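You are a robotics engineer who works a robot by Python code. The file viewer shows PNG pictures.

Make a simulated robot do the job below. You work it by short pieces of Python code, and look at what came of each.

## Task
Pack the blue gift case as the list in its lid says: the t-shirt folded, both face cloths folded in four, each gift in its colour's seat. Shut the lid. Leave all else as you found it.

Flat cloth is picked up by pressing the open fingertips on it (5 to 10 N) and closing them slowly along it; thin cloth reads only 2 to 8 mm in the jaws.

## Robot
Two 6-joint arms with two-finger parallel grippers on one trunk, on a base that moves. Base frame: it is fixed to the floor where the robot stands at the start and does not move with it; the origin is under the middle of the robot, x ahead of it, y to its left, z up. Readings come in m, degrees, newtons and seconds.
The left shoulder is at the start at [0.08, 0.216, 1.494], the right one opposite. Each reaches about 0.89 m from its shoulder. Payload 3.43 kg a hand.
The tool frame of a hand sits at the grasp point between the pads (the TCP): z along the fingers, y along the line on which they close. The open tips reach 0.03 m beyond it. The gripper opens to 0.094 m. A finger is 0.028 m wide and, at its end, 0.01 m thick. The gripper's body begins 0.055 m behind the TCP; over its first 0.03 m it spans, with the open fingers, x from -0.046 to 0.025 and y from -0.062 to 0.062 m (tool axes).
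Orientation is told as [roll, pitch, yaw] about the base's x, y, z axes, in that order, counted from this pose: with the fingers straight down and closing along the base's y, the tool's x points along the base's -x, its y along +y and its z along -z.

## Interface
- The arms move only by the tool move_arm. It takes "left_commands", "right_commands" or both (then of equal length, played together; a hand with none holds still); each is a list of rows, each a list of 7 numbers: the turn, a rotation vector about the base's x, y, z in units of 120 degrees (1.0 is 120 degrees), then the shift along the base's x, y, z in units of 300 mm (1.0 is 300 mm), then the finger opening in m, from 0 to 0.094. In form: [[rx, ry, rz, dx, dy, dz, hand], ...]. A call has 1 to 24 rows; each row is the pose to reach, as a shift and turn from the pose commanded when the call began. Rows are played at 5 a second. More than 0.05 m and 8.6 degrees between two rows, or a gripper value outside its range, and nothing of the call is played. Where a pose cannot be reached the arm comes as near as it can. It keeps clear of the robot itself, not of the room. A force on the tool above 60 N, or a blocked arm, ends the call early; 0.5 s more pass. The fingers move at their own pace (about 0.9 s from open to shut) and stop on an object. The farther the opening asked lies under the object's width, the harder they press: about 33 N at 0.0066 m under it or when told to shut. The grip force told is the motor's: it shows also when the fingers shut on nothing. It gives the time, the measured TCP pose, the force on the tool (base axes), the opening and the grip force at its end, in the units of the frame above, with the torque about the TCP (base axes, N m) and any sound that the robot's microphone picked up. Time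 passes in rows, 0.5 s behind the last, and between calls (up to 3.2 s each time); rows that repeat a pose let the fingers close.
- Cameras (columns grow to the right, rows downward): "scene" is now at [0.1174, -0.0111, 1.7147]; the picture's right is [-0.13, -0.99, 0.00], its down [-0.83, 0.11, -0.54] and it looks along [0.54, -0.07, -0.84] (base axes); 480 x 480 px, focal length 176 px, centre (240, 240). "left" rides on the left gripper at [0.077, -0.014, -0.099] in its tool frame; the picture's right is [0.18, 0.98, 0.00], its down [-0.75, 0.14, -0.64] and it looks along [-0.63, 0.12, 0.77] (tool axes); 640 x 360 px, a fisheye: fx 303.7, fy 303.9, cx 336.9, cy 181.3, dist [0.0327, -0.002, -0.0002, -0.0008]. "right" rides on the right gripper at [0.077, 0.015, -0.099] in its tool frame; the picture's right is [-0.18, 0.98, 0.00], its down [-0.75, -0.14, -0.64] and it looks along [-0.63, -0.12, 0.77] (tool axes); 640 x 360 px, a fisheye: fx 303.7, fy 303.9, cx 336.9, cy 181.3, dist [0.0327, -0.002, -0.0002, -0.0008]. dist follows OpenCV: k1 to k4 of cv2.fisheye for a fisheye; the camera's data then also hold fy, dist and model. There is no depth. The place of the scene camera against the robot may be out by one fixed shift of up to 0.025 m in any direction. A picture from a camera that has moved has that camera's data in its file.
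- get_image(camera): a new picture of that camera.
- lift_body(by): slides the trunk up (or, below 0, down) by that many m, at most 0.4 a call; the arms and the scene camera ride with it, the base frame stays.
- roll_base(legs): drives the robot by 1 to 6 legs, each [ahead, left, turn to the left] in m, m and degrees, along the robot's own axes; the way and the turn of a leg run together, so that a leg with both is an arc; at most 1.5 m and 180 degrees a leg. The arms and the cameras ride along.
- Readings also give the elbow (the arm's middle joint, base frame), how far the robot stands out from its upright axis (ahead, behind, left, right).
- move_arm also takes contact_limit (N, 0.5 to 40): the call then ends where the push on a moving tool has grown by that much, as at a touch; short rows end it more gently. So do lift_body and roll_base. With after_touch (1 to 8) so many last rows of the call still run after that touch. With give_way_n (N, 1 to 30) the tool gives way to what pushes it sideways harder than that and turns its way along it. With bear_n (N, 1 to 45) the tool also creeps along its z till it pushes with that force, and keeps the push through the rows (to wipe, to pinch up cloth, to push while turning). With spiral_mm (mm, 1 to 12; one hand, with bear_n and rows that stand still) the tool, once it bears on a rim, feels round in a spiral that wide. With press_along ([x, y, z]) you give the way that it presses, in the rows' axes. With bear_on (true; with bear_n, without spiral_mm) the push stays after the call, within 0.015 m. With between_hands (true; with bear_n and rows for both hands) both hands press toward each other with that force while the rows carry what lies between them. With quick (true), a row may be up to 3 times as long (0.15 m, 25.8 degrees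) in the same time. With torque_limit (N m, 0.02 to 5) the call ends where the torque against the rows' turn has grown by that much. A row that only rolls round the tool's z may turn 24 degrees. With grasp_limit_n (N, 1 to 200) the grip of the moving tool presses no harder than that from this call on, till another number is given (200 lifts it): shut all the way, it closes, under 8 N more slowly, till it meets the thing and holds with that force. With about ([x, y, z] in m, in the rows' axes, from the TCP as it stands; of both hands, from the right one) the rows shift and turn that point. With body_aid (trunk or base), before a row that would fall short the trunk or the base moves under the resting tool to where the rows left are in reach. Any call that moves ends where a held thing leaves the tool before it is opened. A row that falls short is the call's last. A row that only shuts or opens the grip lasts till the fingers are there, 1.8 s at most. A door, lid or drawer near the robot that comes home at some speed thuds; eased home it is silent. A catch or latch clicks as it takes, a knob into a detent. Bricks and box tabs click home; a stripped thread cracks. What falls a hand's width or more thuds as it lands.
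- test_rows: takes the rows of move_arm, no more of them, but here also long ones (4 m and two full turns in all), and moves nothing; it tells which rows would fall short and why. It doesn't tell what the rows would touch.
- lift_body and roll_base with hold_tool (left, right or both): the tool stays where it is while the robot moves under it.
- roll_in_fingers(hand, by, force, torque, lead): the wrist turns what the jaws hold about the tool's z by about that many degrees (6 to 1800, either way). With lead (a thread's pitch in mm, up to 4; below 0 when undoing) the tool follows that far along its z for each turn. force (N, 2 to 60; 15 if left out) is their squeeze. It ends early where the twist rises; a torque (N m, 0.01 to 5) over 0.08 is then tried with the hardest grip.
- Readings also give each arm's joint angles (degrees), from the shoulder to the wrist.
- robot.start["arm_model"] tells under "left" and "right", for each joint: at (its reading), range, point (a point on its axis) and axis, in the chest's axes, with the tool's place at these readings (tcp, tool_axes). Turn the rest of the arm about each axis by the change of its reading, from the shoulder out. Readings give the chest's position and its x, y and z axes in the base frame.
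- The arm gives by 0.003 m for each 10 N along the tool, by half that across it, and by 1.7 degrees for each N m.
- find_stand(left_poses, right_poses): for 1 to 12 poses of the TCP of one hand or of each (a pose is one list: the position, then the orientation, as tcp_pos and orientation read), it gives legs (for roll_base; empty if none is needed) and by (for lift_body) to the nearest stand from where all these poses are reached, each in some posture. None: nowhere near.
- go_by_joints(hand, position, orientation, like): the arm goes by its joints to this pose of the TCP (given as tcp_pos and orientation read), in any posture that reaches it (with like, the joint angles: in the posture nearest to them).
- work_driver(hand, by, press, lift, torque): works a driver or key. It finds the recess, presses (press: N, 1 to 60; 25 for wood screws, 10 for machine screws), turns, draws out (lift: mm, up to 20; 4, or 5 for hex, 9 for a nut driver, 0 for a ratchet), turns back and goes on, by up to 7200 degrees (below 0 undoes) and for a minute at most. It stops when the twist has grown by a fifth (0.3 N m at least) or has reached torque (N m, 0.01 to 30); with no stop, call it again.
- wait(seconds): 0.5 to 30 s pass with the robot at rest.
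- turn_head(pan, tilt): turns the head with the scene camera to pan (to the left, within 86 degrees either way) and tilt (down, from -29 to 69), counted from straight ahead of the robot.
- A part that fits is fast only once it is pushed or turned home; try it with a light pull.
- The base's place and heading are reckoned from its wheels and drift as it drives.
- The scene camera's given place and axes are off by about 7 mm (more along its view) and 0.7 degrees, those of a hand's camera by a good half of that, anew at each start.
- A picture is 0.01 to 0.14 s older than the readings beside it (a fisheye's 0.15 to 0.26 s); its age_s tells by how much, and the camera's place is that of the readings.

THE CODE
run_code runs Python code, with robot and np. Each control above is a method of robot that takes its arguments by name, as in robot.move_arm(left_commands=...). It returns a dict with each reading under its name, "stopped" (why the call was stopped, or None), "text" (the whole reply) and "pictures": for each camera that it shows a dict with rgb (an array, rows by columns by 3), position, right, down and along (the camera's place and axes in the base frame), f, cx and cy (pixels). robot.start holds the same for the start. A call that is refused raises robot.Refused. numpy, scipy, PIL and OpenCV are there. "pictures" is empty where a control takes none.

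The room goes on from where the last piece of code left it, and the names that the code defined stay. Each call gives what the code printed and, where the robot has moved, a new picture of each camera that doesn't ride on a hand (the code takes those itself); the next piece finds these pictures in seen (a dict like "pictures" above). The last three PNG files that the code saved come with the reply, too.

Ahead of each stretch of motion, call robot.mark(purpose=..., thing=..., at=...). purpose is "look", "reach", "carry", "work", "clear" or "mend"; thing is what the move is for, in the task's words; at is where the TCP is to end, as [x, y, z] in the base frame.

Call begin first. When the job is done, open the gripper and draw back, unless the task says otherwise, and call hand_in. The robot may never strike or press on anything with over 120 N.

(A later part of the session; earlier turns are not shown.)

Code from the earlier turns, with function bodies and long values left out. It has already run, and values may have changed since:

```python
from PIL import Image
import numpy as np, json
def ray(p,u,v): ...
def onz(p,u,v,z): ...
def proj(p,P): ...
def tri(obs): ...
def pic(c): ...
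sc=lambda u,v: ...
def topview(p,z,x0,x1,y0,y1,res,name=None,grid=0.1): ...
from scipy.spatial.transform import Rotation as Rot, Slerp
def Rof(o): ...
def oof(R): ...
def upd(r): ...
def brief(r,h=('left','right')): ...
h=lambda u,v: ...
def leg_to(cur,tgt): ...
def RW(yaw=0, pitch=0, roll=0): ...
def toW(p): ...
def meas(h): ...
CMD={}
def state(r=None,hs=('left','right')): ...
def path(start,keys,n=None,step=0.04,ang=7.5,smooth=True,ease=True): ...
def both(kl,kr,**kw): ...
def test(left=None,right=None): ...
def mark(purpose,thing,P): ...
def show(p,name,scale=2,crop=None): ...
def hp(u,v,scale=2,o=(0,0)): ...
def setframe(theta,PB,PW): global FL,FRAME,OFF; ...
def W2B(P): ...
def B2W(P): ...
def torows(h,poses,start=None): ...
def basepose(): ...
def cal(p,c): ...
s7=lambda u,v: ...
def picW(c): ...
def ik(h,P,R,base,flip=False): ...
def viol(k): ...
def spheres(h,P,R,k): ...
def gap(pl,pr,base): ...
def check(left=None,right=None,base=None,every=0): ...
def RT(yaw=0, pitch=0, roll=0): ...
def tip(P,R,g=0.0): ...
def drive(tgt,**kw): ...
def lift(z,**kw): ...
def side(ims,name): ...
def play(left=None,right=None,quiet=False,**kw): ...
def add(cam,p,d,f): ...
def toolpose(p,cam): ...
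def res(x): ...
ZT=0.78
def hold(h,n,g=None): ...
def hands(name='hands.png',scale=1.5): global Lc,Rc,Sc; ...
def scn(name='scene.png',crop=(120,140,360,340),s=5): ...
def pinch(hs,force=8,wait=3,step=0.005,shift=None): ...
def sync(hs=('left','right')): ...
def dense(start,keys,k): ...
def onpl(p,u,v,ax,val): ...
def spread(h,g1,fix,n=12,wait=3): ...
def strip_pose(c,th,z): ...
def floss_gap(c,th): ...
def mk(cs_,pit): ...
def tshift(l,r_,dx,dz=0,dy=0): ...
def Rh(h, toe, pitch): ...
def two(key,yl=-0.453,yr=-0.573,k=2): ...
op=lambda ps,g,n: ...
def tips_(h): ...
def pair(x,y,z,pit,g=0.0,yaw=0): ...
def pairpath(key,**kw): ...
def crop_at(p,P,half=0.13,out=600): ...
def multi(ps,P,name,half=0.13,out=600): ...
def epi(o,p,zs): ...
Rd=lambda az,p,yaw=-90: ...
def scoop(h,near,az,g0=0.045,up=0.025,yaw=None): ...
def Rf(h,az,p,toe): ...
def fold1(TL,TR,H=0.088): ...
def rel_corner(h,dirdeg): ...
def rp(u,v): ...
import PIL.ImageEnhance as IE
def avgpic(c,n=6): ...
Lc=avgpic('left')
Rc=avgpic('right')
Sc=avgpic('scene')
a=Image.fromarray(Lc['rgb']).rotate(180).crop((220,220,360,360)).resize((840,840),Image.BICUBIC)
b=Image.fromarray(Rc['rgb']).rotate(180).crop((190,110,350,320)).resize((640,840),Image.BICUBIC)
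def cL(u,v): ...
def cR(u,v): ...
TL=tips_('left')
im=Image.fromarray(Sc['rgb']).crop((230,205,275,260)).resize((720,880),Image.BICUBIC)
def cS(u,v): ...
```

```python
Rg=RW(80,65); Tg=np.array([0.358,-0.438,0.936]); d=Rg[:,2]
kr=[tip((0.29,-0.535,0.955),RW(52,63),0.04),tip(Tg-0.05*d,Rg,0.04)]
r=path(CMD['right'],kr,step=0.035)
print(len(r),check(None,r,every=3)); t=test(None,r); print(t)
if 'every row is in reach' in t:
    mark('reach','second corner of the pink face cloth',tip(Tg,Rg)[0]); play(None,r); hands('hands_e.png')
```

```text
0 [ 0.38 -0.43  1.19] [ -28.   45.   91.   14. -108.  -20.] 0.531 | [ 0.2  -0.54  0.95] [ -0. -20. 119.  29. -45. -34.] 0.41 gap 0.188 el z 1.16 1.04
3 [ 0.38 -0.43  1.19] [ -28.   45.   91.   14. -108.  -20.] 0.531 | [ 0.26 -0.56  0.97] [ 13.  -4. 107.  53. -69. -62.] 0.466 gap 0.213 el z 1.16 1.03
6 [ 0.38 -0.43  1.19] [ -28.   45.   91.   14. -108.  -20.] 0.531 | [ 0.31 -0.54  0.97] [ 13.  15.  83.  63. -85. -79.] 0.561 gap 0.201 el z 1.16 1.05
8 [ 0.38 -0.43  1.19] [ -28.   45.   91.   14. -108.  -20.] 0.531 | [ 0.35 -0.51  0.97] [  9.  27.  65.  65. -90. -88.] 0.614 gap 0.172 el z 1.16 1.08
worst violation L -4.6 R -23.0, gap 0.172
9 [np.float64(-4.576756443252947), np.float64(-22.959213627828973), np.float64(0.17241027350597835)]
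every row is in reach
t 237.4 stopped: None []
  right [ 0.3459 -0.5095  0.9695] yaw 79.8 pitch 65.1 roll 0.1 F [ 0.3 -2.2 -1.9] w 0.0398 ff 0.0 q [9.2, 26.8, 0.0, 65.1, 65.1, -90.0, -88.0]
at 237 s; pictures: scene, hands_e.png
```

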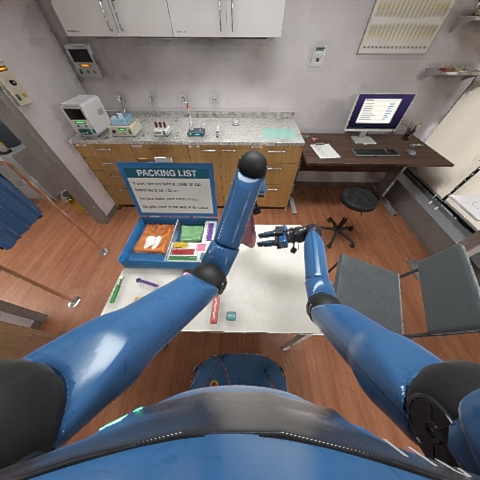

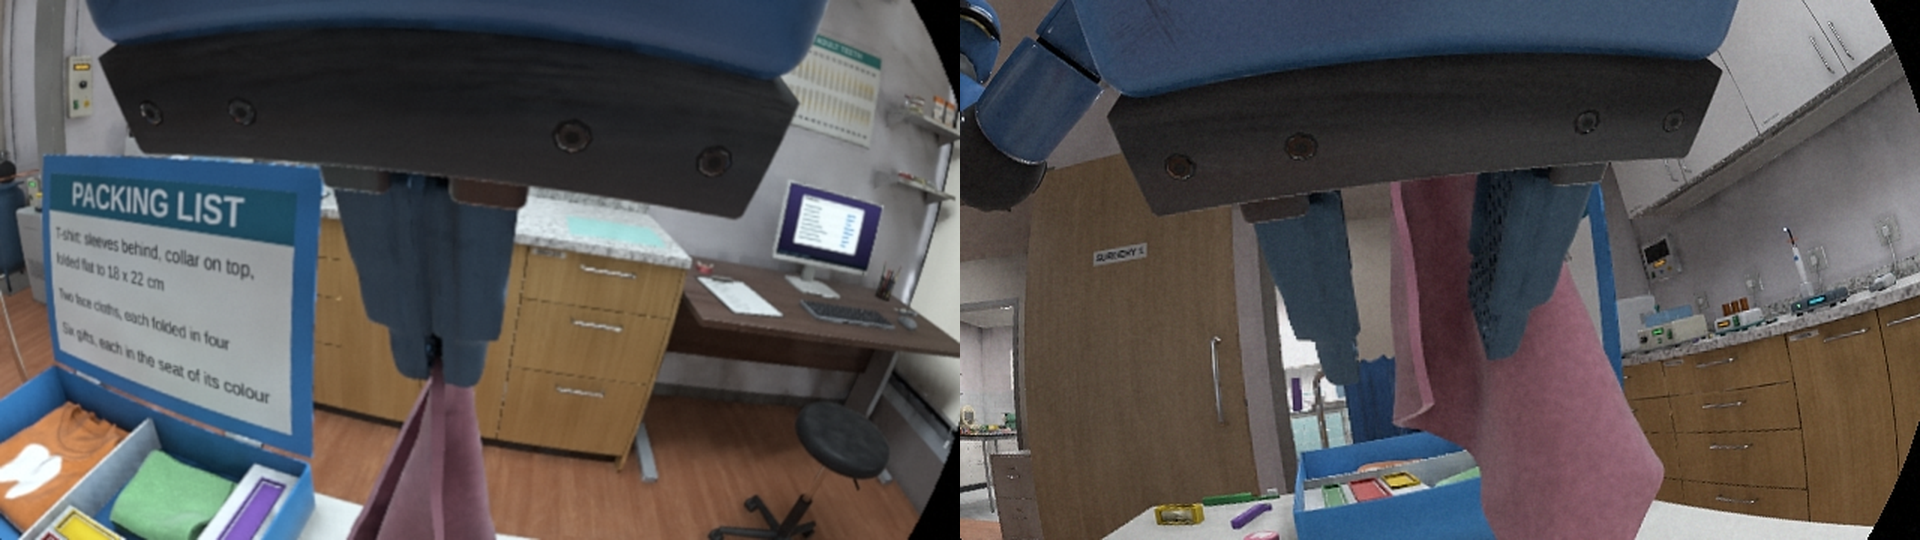

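```python
def hq(p,P,off=0): q=proj(p,np.array(P,float)); return np.round((np.array([639,359])-q+0.5)*1.5+[off,0])
print(hq(Rc,(0.3555,-0.457,0.933),960))
P=onpl(Rc,*rp((1431-960)/1.5-0.5,403/1.5-0.5),1,-0.457); print(P)
if abs(P[0]-0.3555)<0.008 and abs(P[2]-0.933)<0.008:
    Tg=np.array([P[0]+0.002,-0.438,P[2]+0.003])
    r=path(CMD['right'],[tip(Tg,Rg,0.03)],step=0.016); r+=op(r,0.0,1)
    mark('reach','second corner of the pink face cloth',r[-1][0]); play(None,r); hands('hands_f.png')
```

```text
[1423.  406.]
[ 0.35899124 -0.457       0.93344226]
t 239.3 stopped: None []
  right [ 0.3565 -0.4648  0.9492] yaw 80.2 pitch 64.9 roll 0.0 F [ 1.3 -1.6 -1.6] w 0.0068 ff 32.3 q [4.1, 28.6, 0.0, 58.4, 65.0, -83.6, -90.3]
at 239 s; pictures: scene, hands_f.png
```

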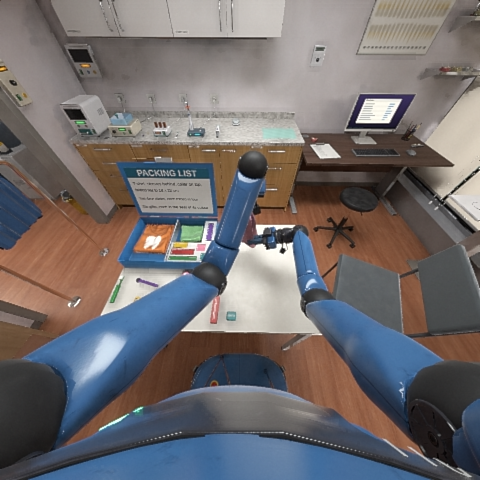

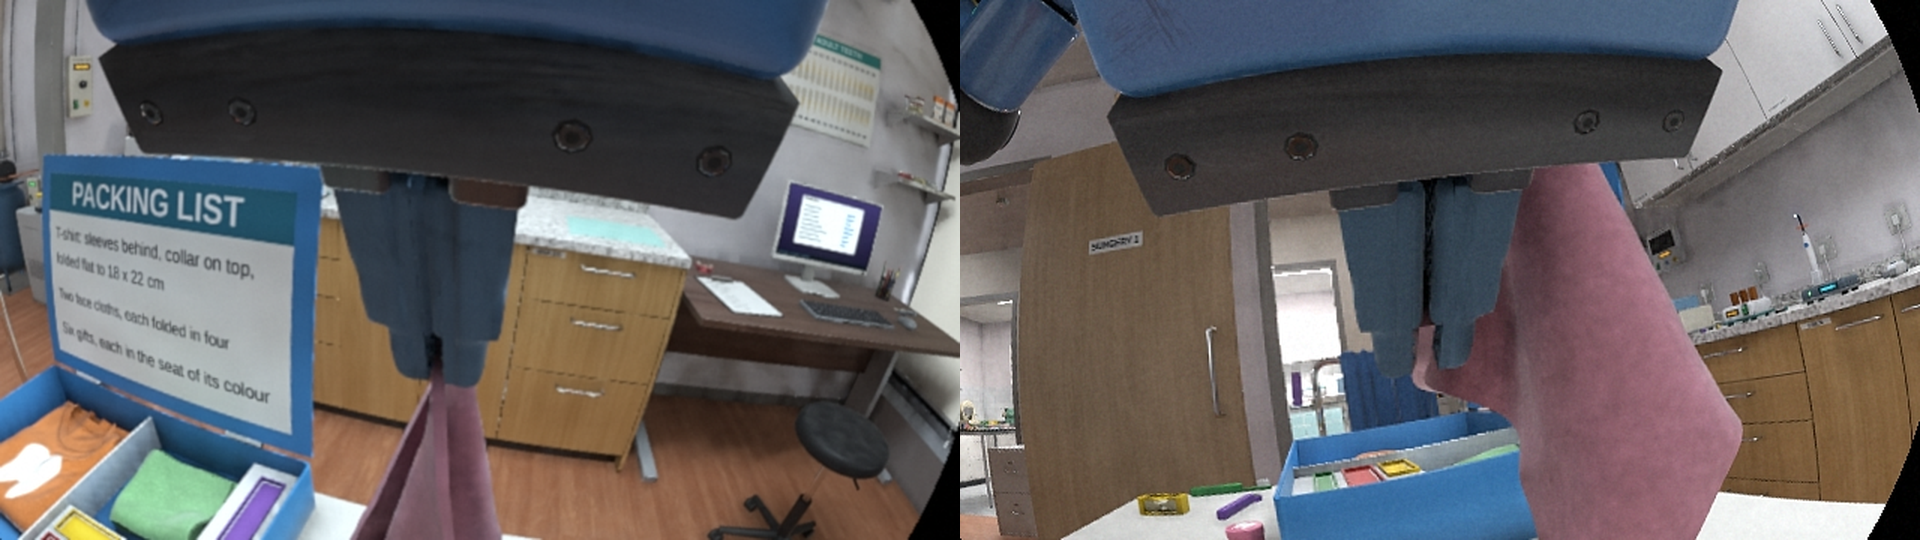

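```python
def spread(Xe=0.25,pe=32):
    kl=[];kr=[]; sL=tips_('left'); sR=tips_('right'); r0=Rot.from_matrix(CMD['right'][1]); r1=Rot.from_matrix(RT(90,pe,2)); sl=Slerp([0,1],Rot.concatenate([r0,r1]))
    for th,zL,D,f in((25,1.15,0.218,0.2),(50,1.13,0.21,0.47),(72,1.095,0.204,0.75),(90,1.04,0.198,1.0)):
        a=np.radians(th); PL=np.array([sL[0]+(Xe-sL[0])*f,-0.43+0.045*min(1,f*1.5),zL])
        PR=PL+[(sR[0]-sL[0])*(1-f),-D*np.sin(a),-D*np.cos(a)]
        kl.append(tip(PL,RT(90*min(1,f*1.1),30+(pe-30)*f,-22*f))); kr.append(tip(PR,sl(f).as_matrix()))
    return dense(CMD['left'],kl,4),dense(CMD['right'],kr,4)
l,r=spread()
print(check(l,r,every=3)); print(test(l,r))
print([round(float(np.linalg.norm((a[0]+0.03*a[1][:,2])-(b[0]+0.03*b[1][:,2]))),3) for a,b in zip(l,r)])
```

```text
0 [ 0.37 -0.43  1.18] [ -28.   44.   93.   13. -109.  -26.] 0.523 | [ 0.35 -0.48  0.95] [  6.  27.  64.  62. -85. -89.] 0.617 gap 0.166 el z 1.15 1.08
3 [ 0.35 -0.41  1.18] [ -27.   39.  101.   10. -110.  -42.] 0.493 | [ 0.33 -0.53  0.97] [  9.  22.  79.  53. -91. -86.] 0.572 gap 0.174 el z 1.13 1.07
6 [ 0.32 -0.4   1.16] [ -25.   33.  109.    6. -111.  -64.] 0.456 | [ 0.31 -0.57  1.01] [ 11.  18.  97.  42. -98. -83.] 0.507 gap 0.177 el z 1.11 1.06
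9 [ 0.29 -0.38  1.14] [ -23.   26.  117.    1. -109.  -87.] 0.42 | [ 0.28 -0.58  1.04] [   9.   14.  112.   30. -104.  -82.] 0.442 gap 0.155 el z 1.08 1.05
12 [ 0.26 -0.38  1.11] [ -22.   17.  122.   -2. -104. -107.] 0.394 | [ 0.26 -0.59  1.06] [   4.   11.  123.   15. -106.  -84.] 0.39 gap 0.134 el z 1.06 1.04
15 [ 0.23 -0.38  1.06] [ -22.    8.  125.   -5.  -95. -121.] 0.384 | [ 0.23 -0.58  1.07] [  -4.    6.  130.   -0. -104.  -86.] 0.355 gap 0.114 el z 1.04 1.03
worst violation L -2.0 R -6.8, gap 0.114
[np.float64(-1.9818754723344227), np.float64(-6.828217050833132), np.float64(0.11417435105624743)]
every row is in reach
[0.224, 0.222, 0.221, 0.219, 0.218, 0.215, 0.213, 0.211, 0.208, 0.206, 0.205, 0.204, 0.202, 0.201, 0.199, 0.198]
at 243 s; pictures: scene
```

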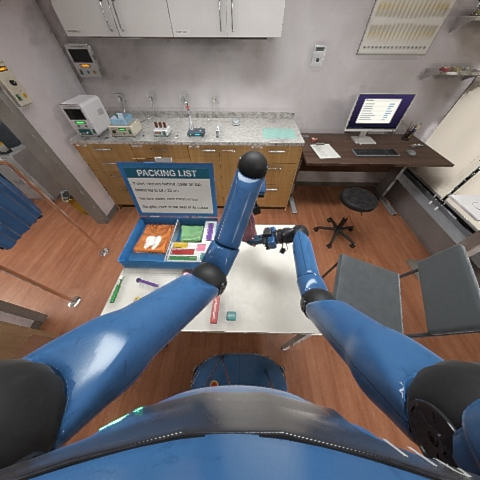

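```python
mark('work','pink face cloth',r[-1][0]); play(l,r); hands('hands_g.png'); scn('scn_g.png',(190,200,330,330),6)
```

```text
t 246.3 stopped: None []
  left [ 0.234  -0.3758  1.0632] yaw 90.0 pitch -21.8 roll -32.0 F [-0.6 -1.4  1.1] w 0.003 ff 3.7 q [-22.4, 8.1, 0.0, 124.6, 5.1, -94.8, 121.0]
  right [ 0.2345 -0.5843  1.0657] yaw 90.0 pitch 1.9 roll -31.7 F [-0.8 -1.8 -2. ] w 0.0064 ff 32.9 q [-3.6, 6.5, 0.0, 130.2, -0.2, -104.9, -86.1]
at 246 s; pictures: scene, hands_g.png, scn_g.png
```

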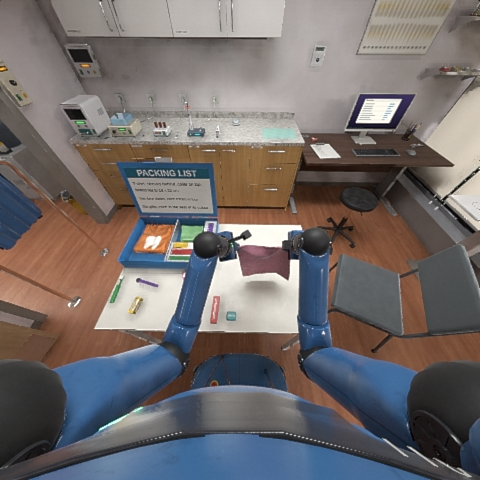

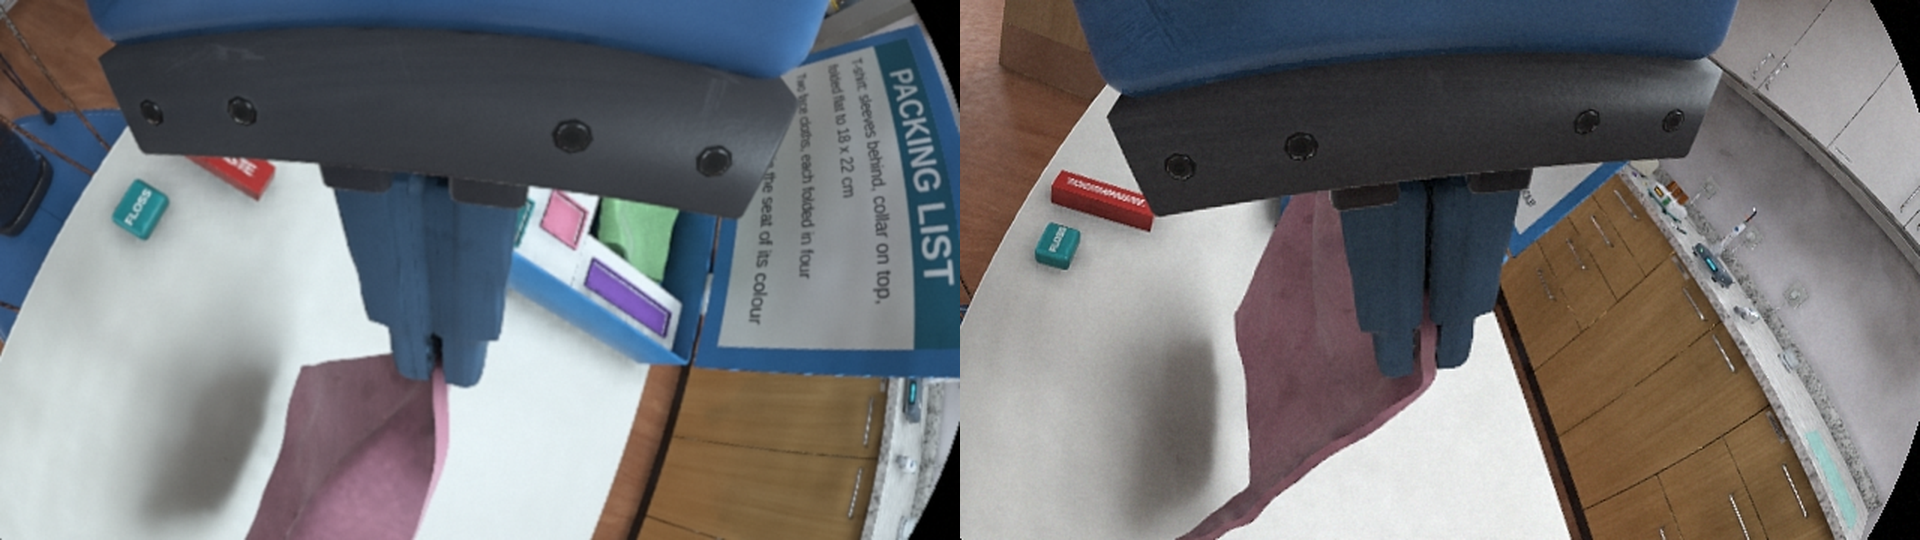

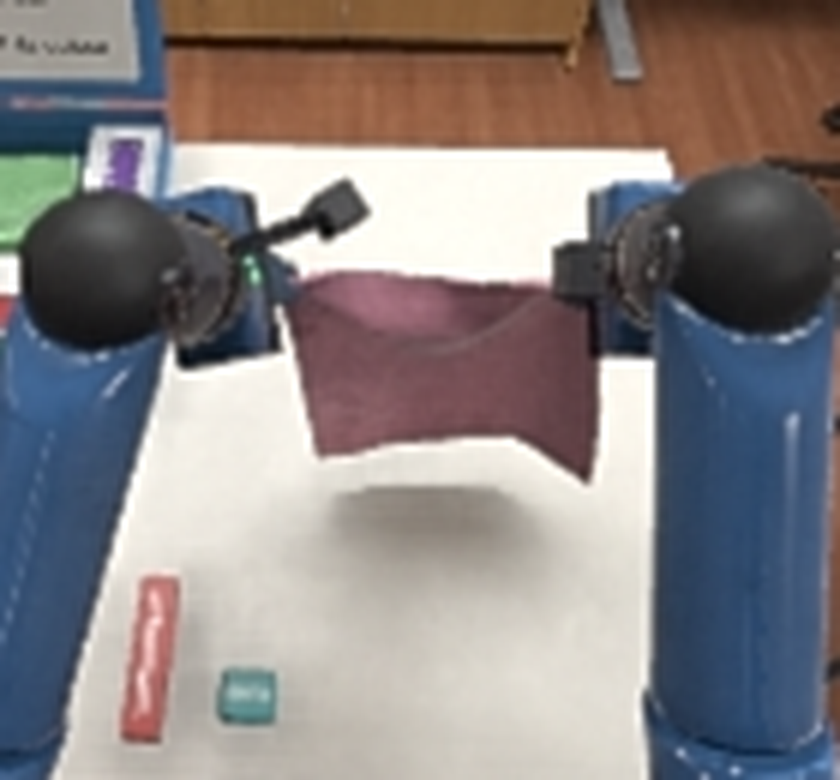

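```python
YL,YR=-0.38,-0.59
K=[(0.258,1.0,28),(0.30,0.95,22),(0.36,0.90,17),(0.415,0.875,16)]
l=dense(CMD['left'],[tip((x,YL,z),RT(90,p,-22)) for x,z,p in K],3); r=dense(CMD['right'],[tip((x,YR,z),RT(90,p,2)) for x,z,p in K],3)
print(check(l,r,every=4)); t=test(l,r); print(t)
if 'every row is in reach' in t:
    mark('work','pink face cloth',r[-1][0]); play(l,r); hands('hands_h.png'); scn('scn_h.png',(200,200,320,310),8)
```

```text
0 [ 0.24 -0.37  1.05] [ -21.    8.  123.   -6.  -94. -120.] 0.391 | [ 0.24 -0.59  1.05] [  -3.    6.  129.    0. -104.  -86.] 0.364 gap 0.120 el z 1.04 1.03
4 [ 0.27 -0.37  0.99] [ -17.   11.  108.  -12.  -89. -115.] 0.459 | [ 0.27 -0.59  0.99] [ -2.  10. 114.   1. -99. -87.] 0.436 gap 0.129 el z 1.04 1.04
8 [ 0.35 -0.37  0.93] [ -13.   24.   79.  -16.  -81. -107.] 0.574 | [ 0.35 -0.59  0.93] [ -2.  22.  84.   1. -90. -88.] 0.555 gap 0.131 el z 1.07 1.07
11 [ 0.41 -0.37  0.9 ] [ -12.   35.   56.  -18.  -71. -102.] 0.636 | [ 0.41 -0.59  0.9 ] [ -1.  33.  63.   2. -80. -89.] 0.618 gap 0.131 el z 1.12 1.10
worst violation L -15.7 R -9.3, gap 0.120
[np.float64(-15.694148460145385), np.float64(-9.276335049975643), np.float64(0.12034528380179857)]
every row is in reach
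t 252.5 stopped: None []
  left [ 0.407  -0.369   0.9009] yaw 90.3 pitch -21.8 roll -15.8 F [-1.   1.3 -0.3] w 0.003 ff 3.8 q [-12.1, 35.1, 0.0, 56.0, 17.8, -70.9, 102.7]
  right [ 0.4074 -0.5915  0.9027] yaw 89.8 pitch 2.1 roll -15.8 F [-1.4 -1.6 -1.7] w 0.0062 ff 32.9 q [-1.3, 32.7, 0.0, 63.1, 1.7, -79.9, -88.4]
at 252 s; pictures: scene, hands_h.png, scn_h.png
```

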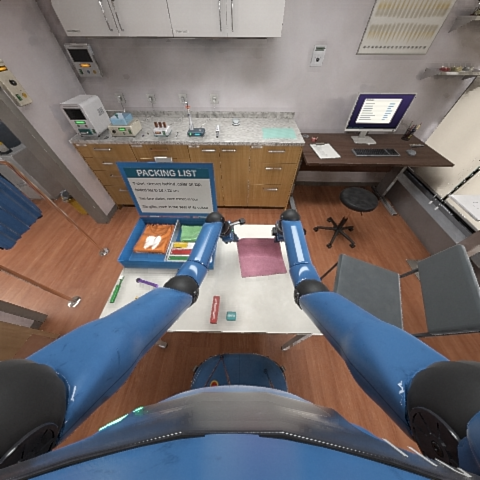

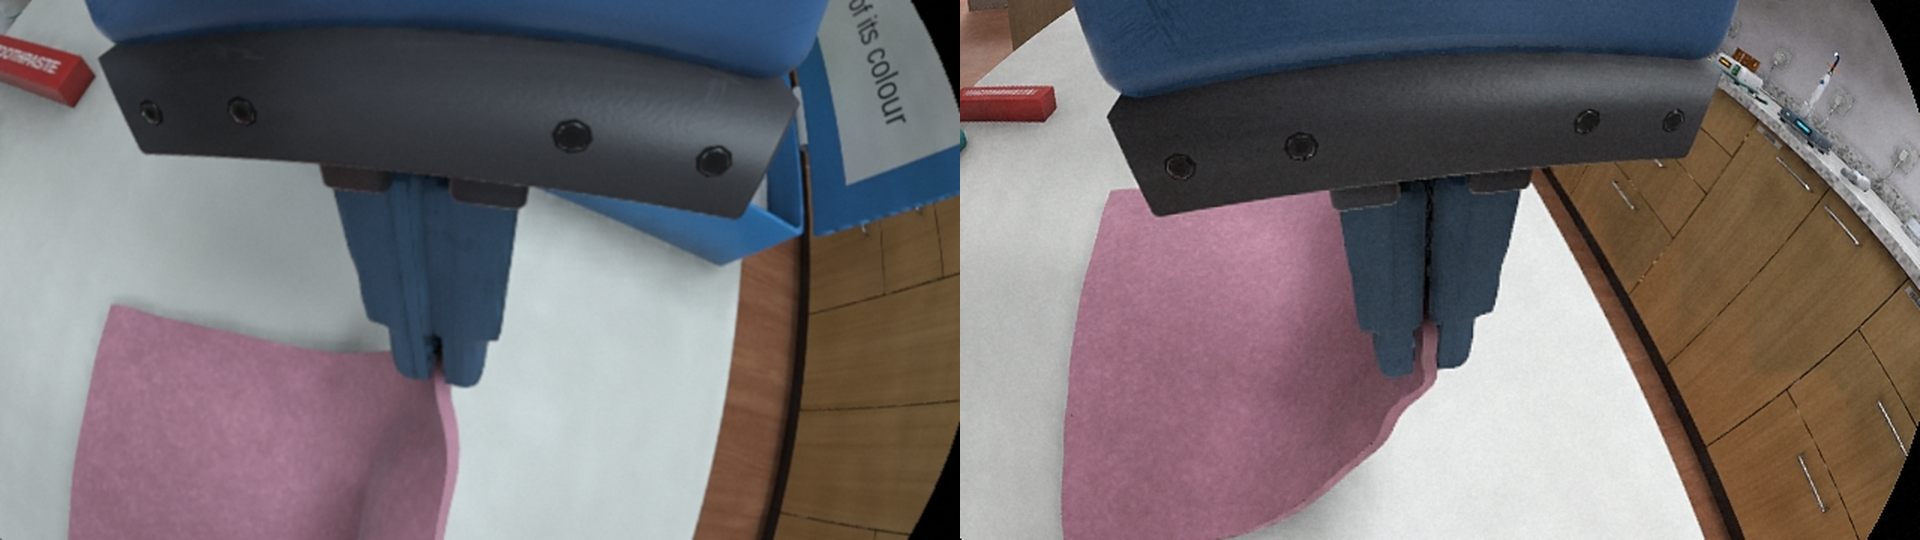

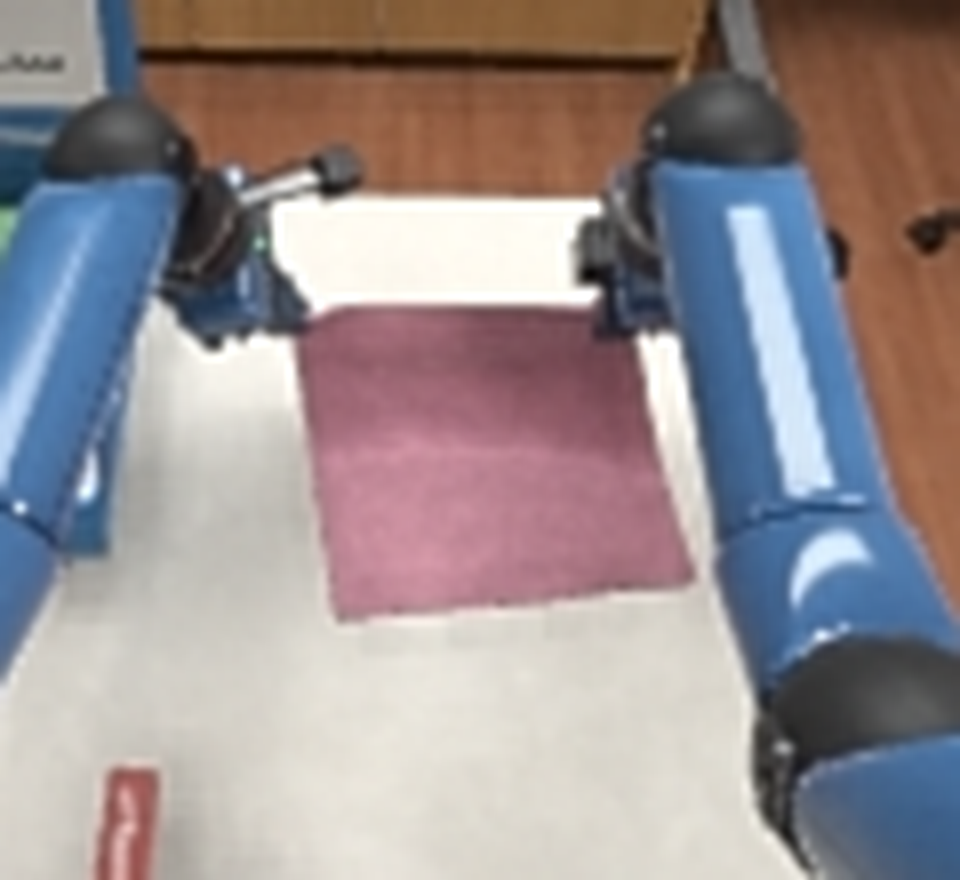

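```python
hands('hands_i.png')
hL=lambda u,v:rp((u+0.5)/1.5-0.5,(v+0.5)/1.5-0.5)
hR=lambda u,v:rp((u-960+0.5)/1.5-0.5,(v+0.5)/1.5-0.5)
sS=lambda u,v:(200+(u+0.5)/8-0.5,200+(v+0.5)/8-0.5)
print(onz(Lc,*hL(112,305),0.784),onz(Rc,*hR(1111,190),0.784),onz(Sc,*sS(338,622),0.784),onz(Sc,*sS(696,580),0.784))
side([topview(p,0.784,0.15,0.5,-0.68,-0.3,0.0006,None,0.05) for p in(Lc,Rc,Sc)],'top_i.png')
```

```text
[ 0.25026646 -0.4087923   0.784     ] [ 0.2509955  -0.40880602  0.784     ] [ 0.24571407 -0.40913602  0.784     ] [ 0.27321833 -0.63862297  0.784     ]
at 252 s; pictures: hands_i.png, top_i.png
```

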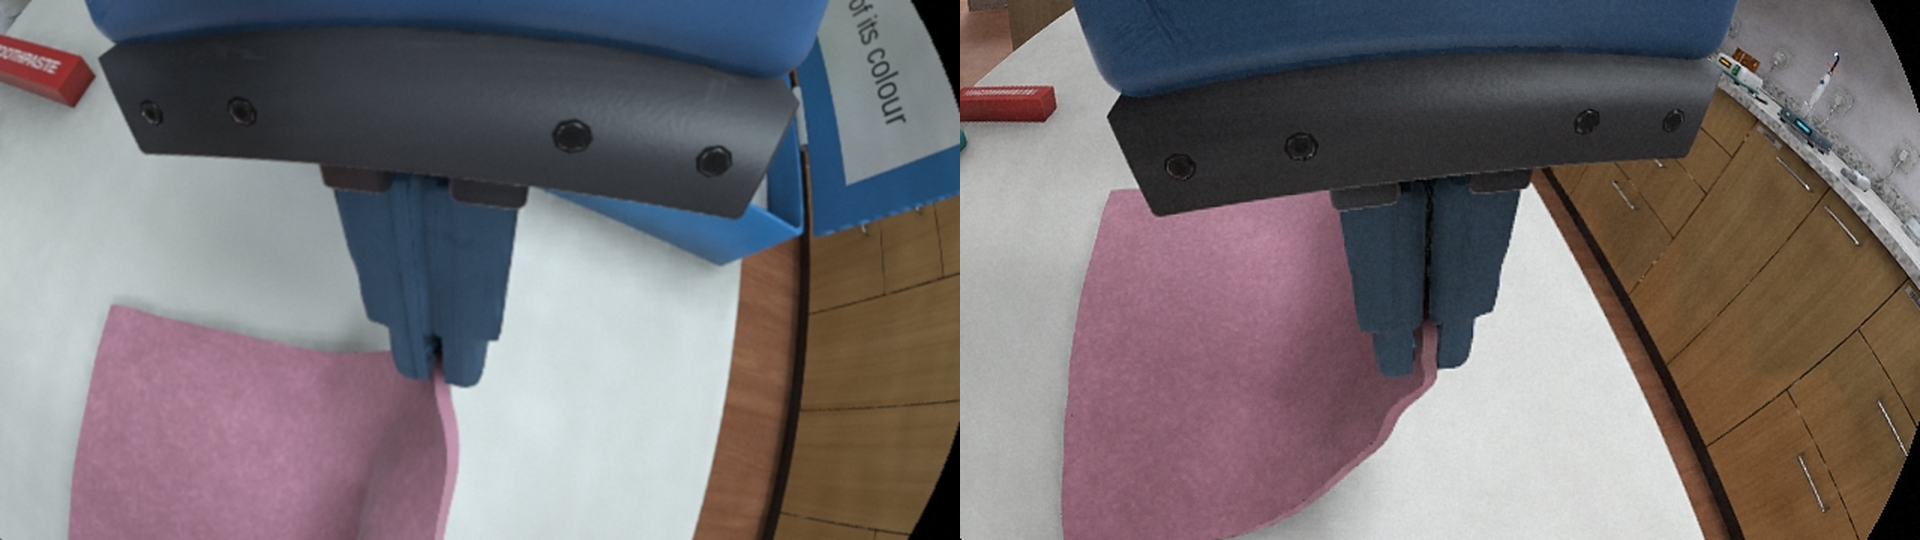

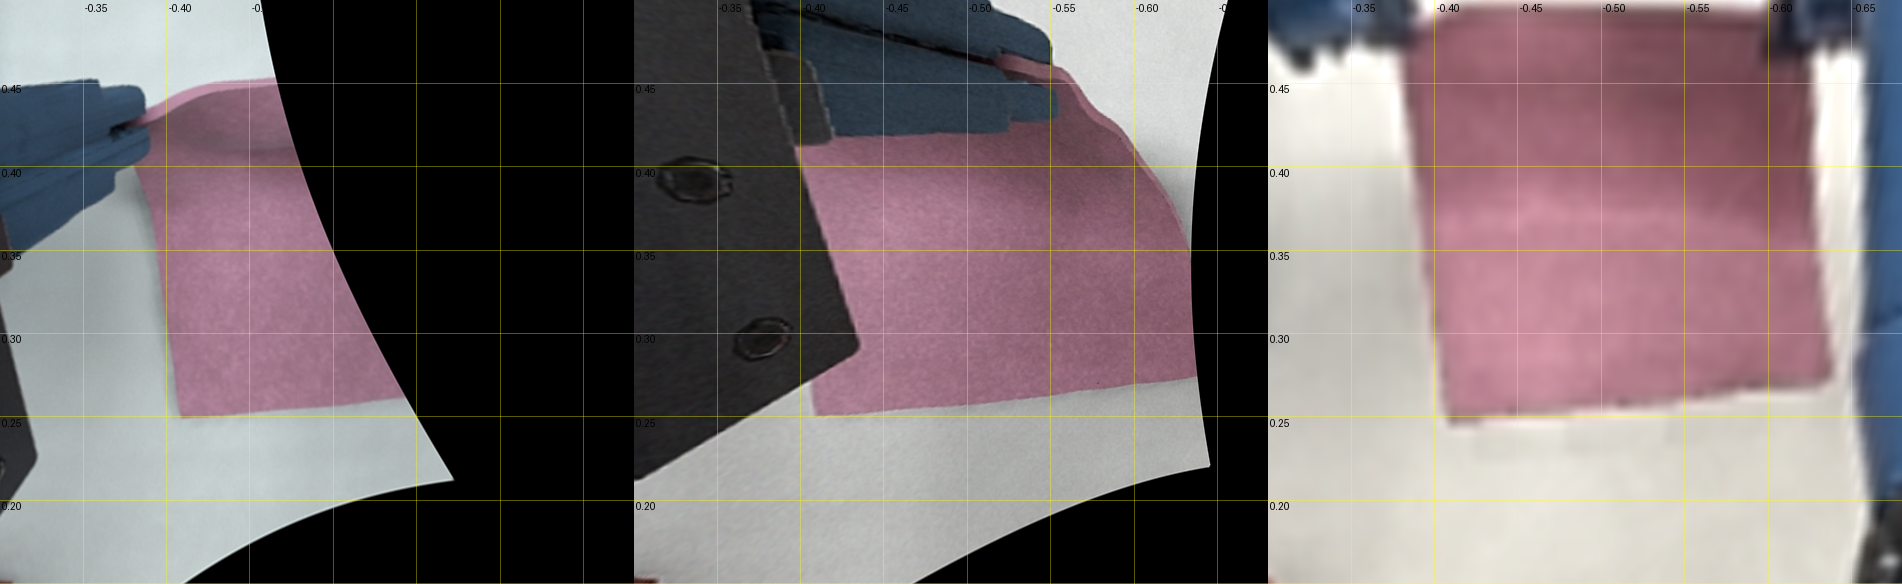

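```python
cLn=np.array([0.2505,-0.409,0]); cRn=np.array([0.275,-0.639,0]); a6=np.radians(6); ex=np.array([np.cos(a6),np.sin(a6),0]); ey=np.array([-np.sin(a6),np.cos(a6),0]); ez=np.array([0,0,1.])
Rz=lambda a:Rot.from_euler('z',a,degrees=True).as_matrix()
kl=[tip(cLn+s*ex-0.008*ey+(ZT+h)*ez,Rz(az)@RT(90,p,-20)) for s,h,p,az in((0.115,0.088,22,4),(0.062,0.064,31,6),(0.028,0.038,37,6),(0.012,0.021,38,6))]
kr=[tip(cRn+s*ex+0.014*ey+(ZT+h)*ez,Rz(az)@RT(90,p,4)) for s,h,p,az in((0.115,0.082,23,4),(0.07,0.059,33,6),(0.04,0.035,40,6),(0.025,0.018,42,6))]
l=dense(CMD['left'],kl,3); r=dense(CMD['right'],kr,3)
print(check(l,r,every=4)); t=test(l,r); print(t)
if 'every row is in reach' in t:
    mark('work','pink face cloth',r[-1][0]); play(l,r); hands('hands_j.png'); scn('scn_j.png',(200,200,320,310),8)
```

```text
0 [ 0.39 -0.38  0.9 ] [ -14.   31.   63.  -15.  -71. -107.] 0.618 | [ 0.4 -0.6  0.9] [  0.  29.  68.   3. -79. -91.] 0.606 gap 0.130 el z 1.10 1.09
4 [ 0.31 -0.4   0.88] [ -23.   14.   83.   -3.  -63. -123.] 0.558 | [ 0.34 -0.62  0.87] [   4.   13.   84.    9.  -69. -100.] 0.555 gap 0.127 el z 1.05 1.05
8 [ 0.26 -0.41  0.84] [ -30.    3.   87.   10.  -50. -136.] 0.546 | [ 0.29 -0.62  0.84] [   6.    1.   90.   14.  -52. -105.] 0.536 gap 0.123 el z 1.03 1.03
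11 [ 0.24 -0.41  0.82] [ -32.    1.   86.   13.  -46. -140.] 0.55 | [ 0.28 -0.63  0.82] [   7.   -2.   89.   16.  -47. -108.] 0.539 gap 0.122 el z 1.03 1.03
worst violation L -22.9 R -27.6, gap 0.122
[np.float64(-22.921230272531233), np.float64(-27.58573689892234), np.float64(0.12238438017088482)]
every row is in reach
t 255.3 stopped: None []
  left [ 0.2437 -0.4098  0.8226] yaw 95.9 pitch -19.7 roll -37.8 F [-1.2 -1.2 -0.5] w 0.003 ff 3.1 q [-31.6, 1.5, 0.0, 85.4, -12.9, -46.6, 139.8]
  right [ 0.2787 -0.6269  0.8196] yaw 96.3 pitch 3.9 roll -42.1 F [-1.9 -1.9 -1.6] w 0.0062 ff 33.1 q [7.1, -1.6, 0.0, 88.3, 16.3, -47.0, -108.8]
at 255 s; pictures: scene, hands_j.png, scn_j.png
```

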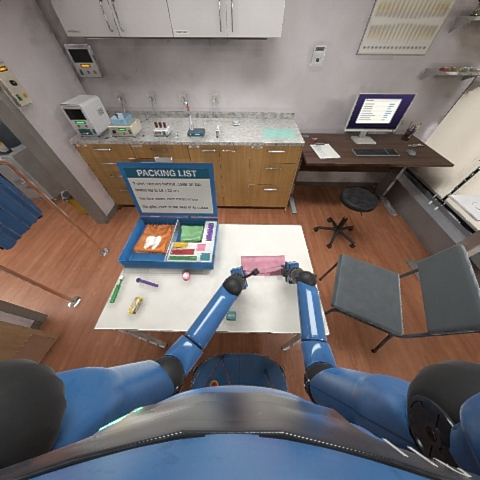

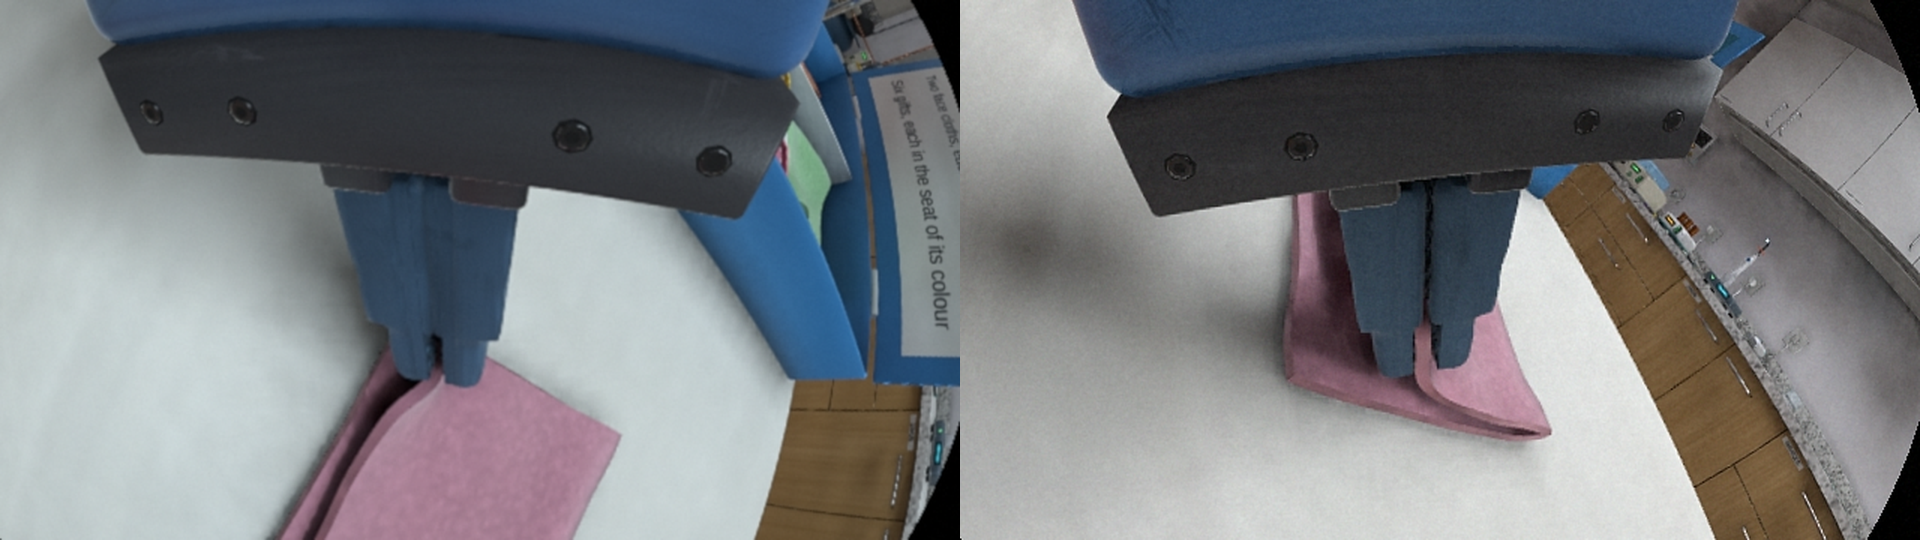

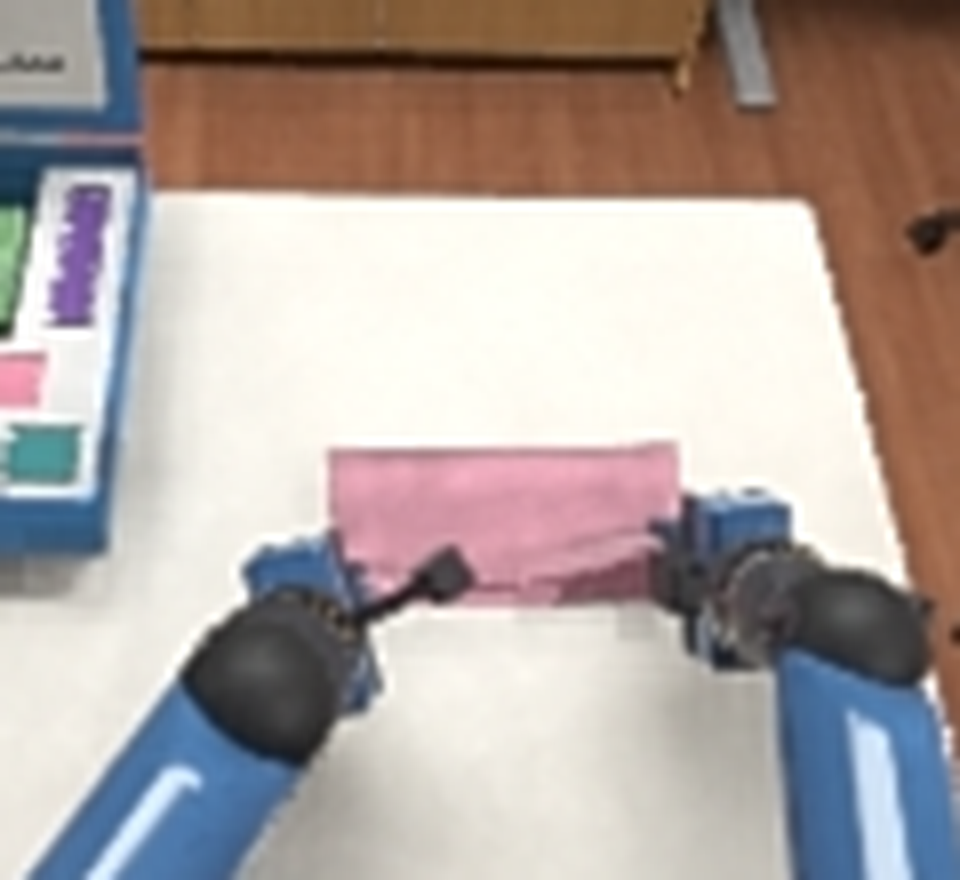

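```python
hands('hands_k.png')
print('near right',onz(Rc,*hR(1287,376),0.785),'crease R',onz(Rc,*hR(1551,433),0.789),'crease L',onz(Lc,*hL(621,436),0.789))
print('near edge from L',[onz(Lc,*hL(*uv),0.784) for uv in((388,347),(340,425),(280,535))])
print('left edge from L',[onz(Lc,*hL(*uv),0.788) for uv in((492,360),(550,397))])
print('near edge from R',[onz(Rc,*hR(*uv),0.784) for uv in((1293,200),(1290,290))])
a=Image.fromarray(Lc['rgb']).rotate(180).crop((200,190,440,360)).resize((960,680),Image.BICUBIC)
b=Image.fromarray(Rc['rgb']).rotate(180).crop((190,150,430,320)).resize((960,680),Image.BICUBIC)
side([a,b],'zoom_k.png')
side([topview(p,0.786,0.2,0.42,-0.68,-0.36,0.0005,None,0.05) for p in(Lc,Rc,Sc)],'top_k.png')
print(tips_('left'),tips_('right'))
```

```text
near right [ 0.25791876 -0.64526443  0.785     ] crease R [ 0.37996054 -0.63953407  0.789     ] crease L [ 0.36932512 -0.40336195  0.789     ]
near edge from L [array([ 0.25342111, -0.42445005,  0.784     ]), array([ 0.2526238 , -0.45400827,  0.784     ]), array([ 0.25347379, -0.49437758,  0.784     ])]
left edge from L [array([ 0.28854348, -0.40841209,  0.788     ]), array([ 0.3205725 , -0.40709469,  0.788     ])]
near edge from R [array([ 0.25624197, -0.56271625,  0.784     ]), array([ 0.25808786, -0.61191181,  0.784     ])]
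[ 0.26327049 -0.41570183  0.801     ] [ 0.29839965 -0.62246348  0.798     ]
at 255 s; pictures: hands_k.png, zoom_k.png, top_k.png
```

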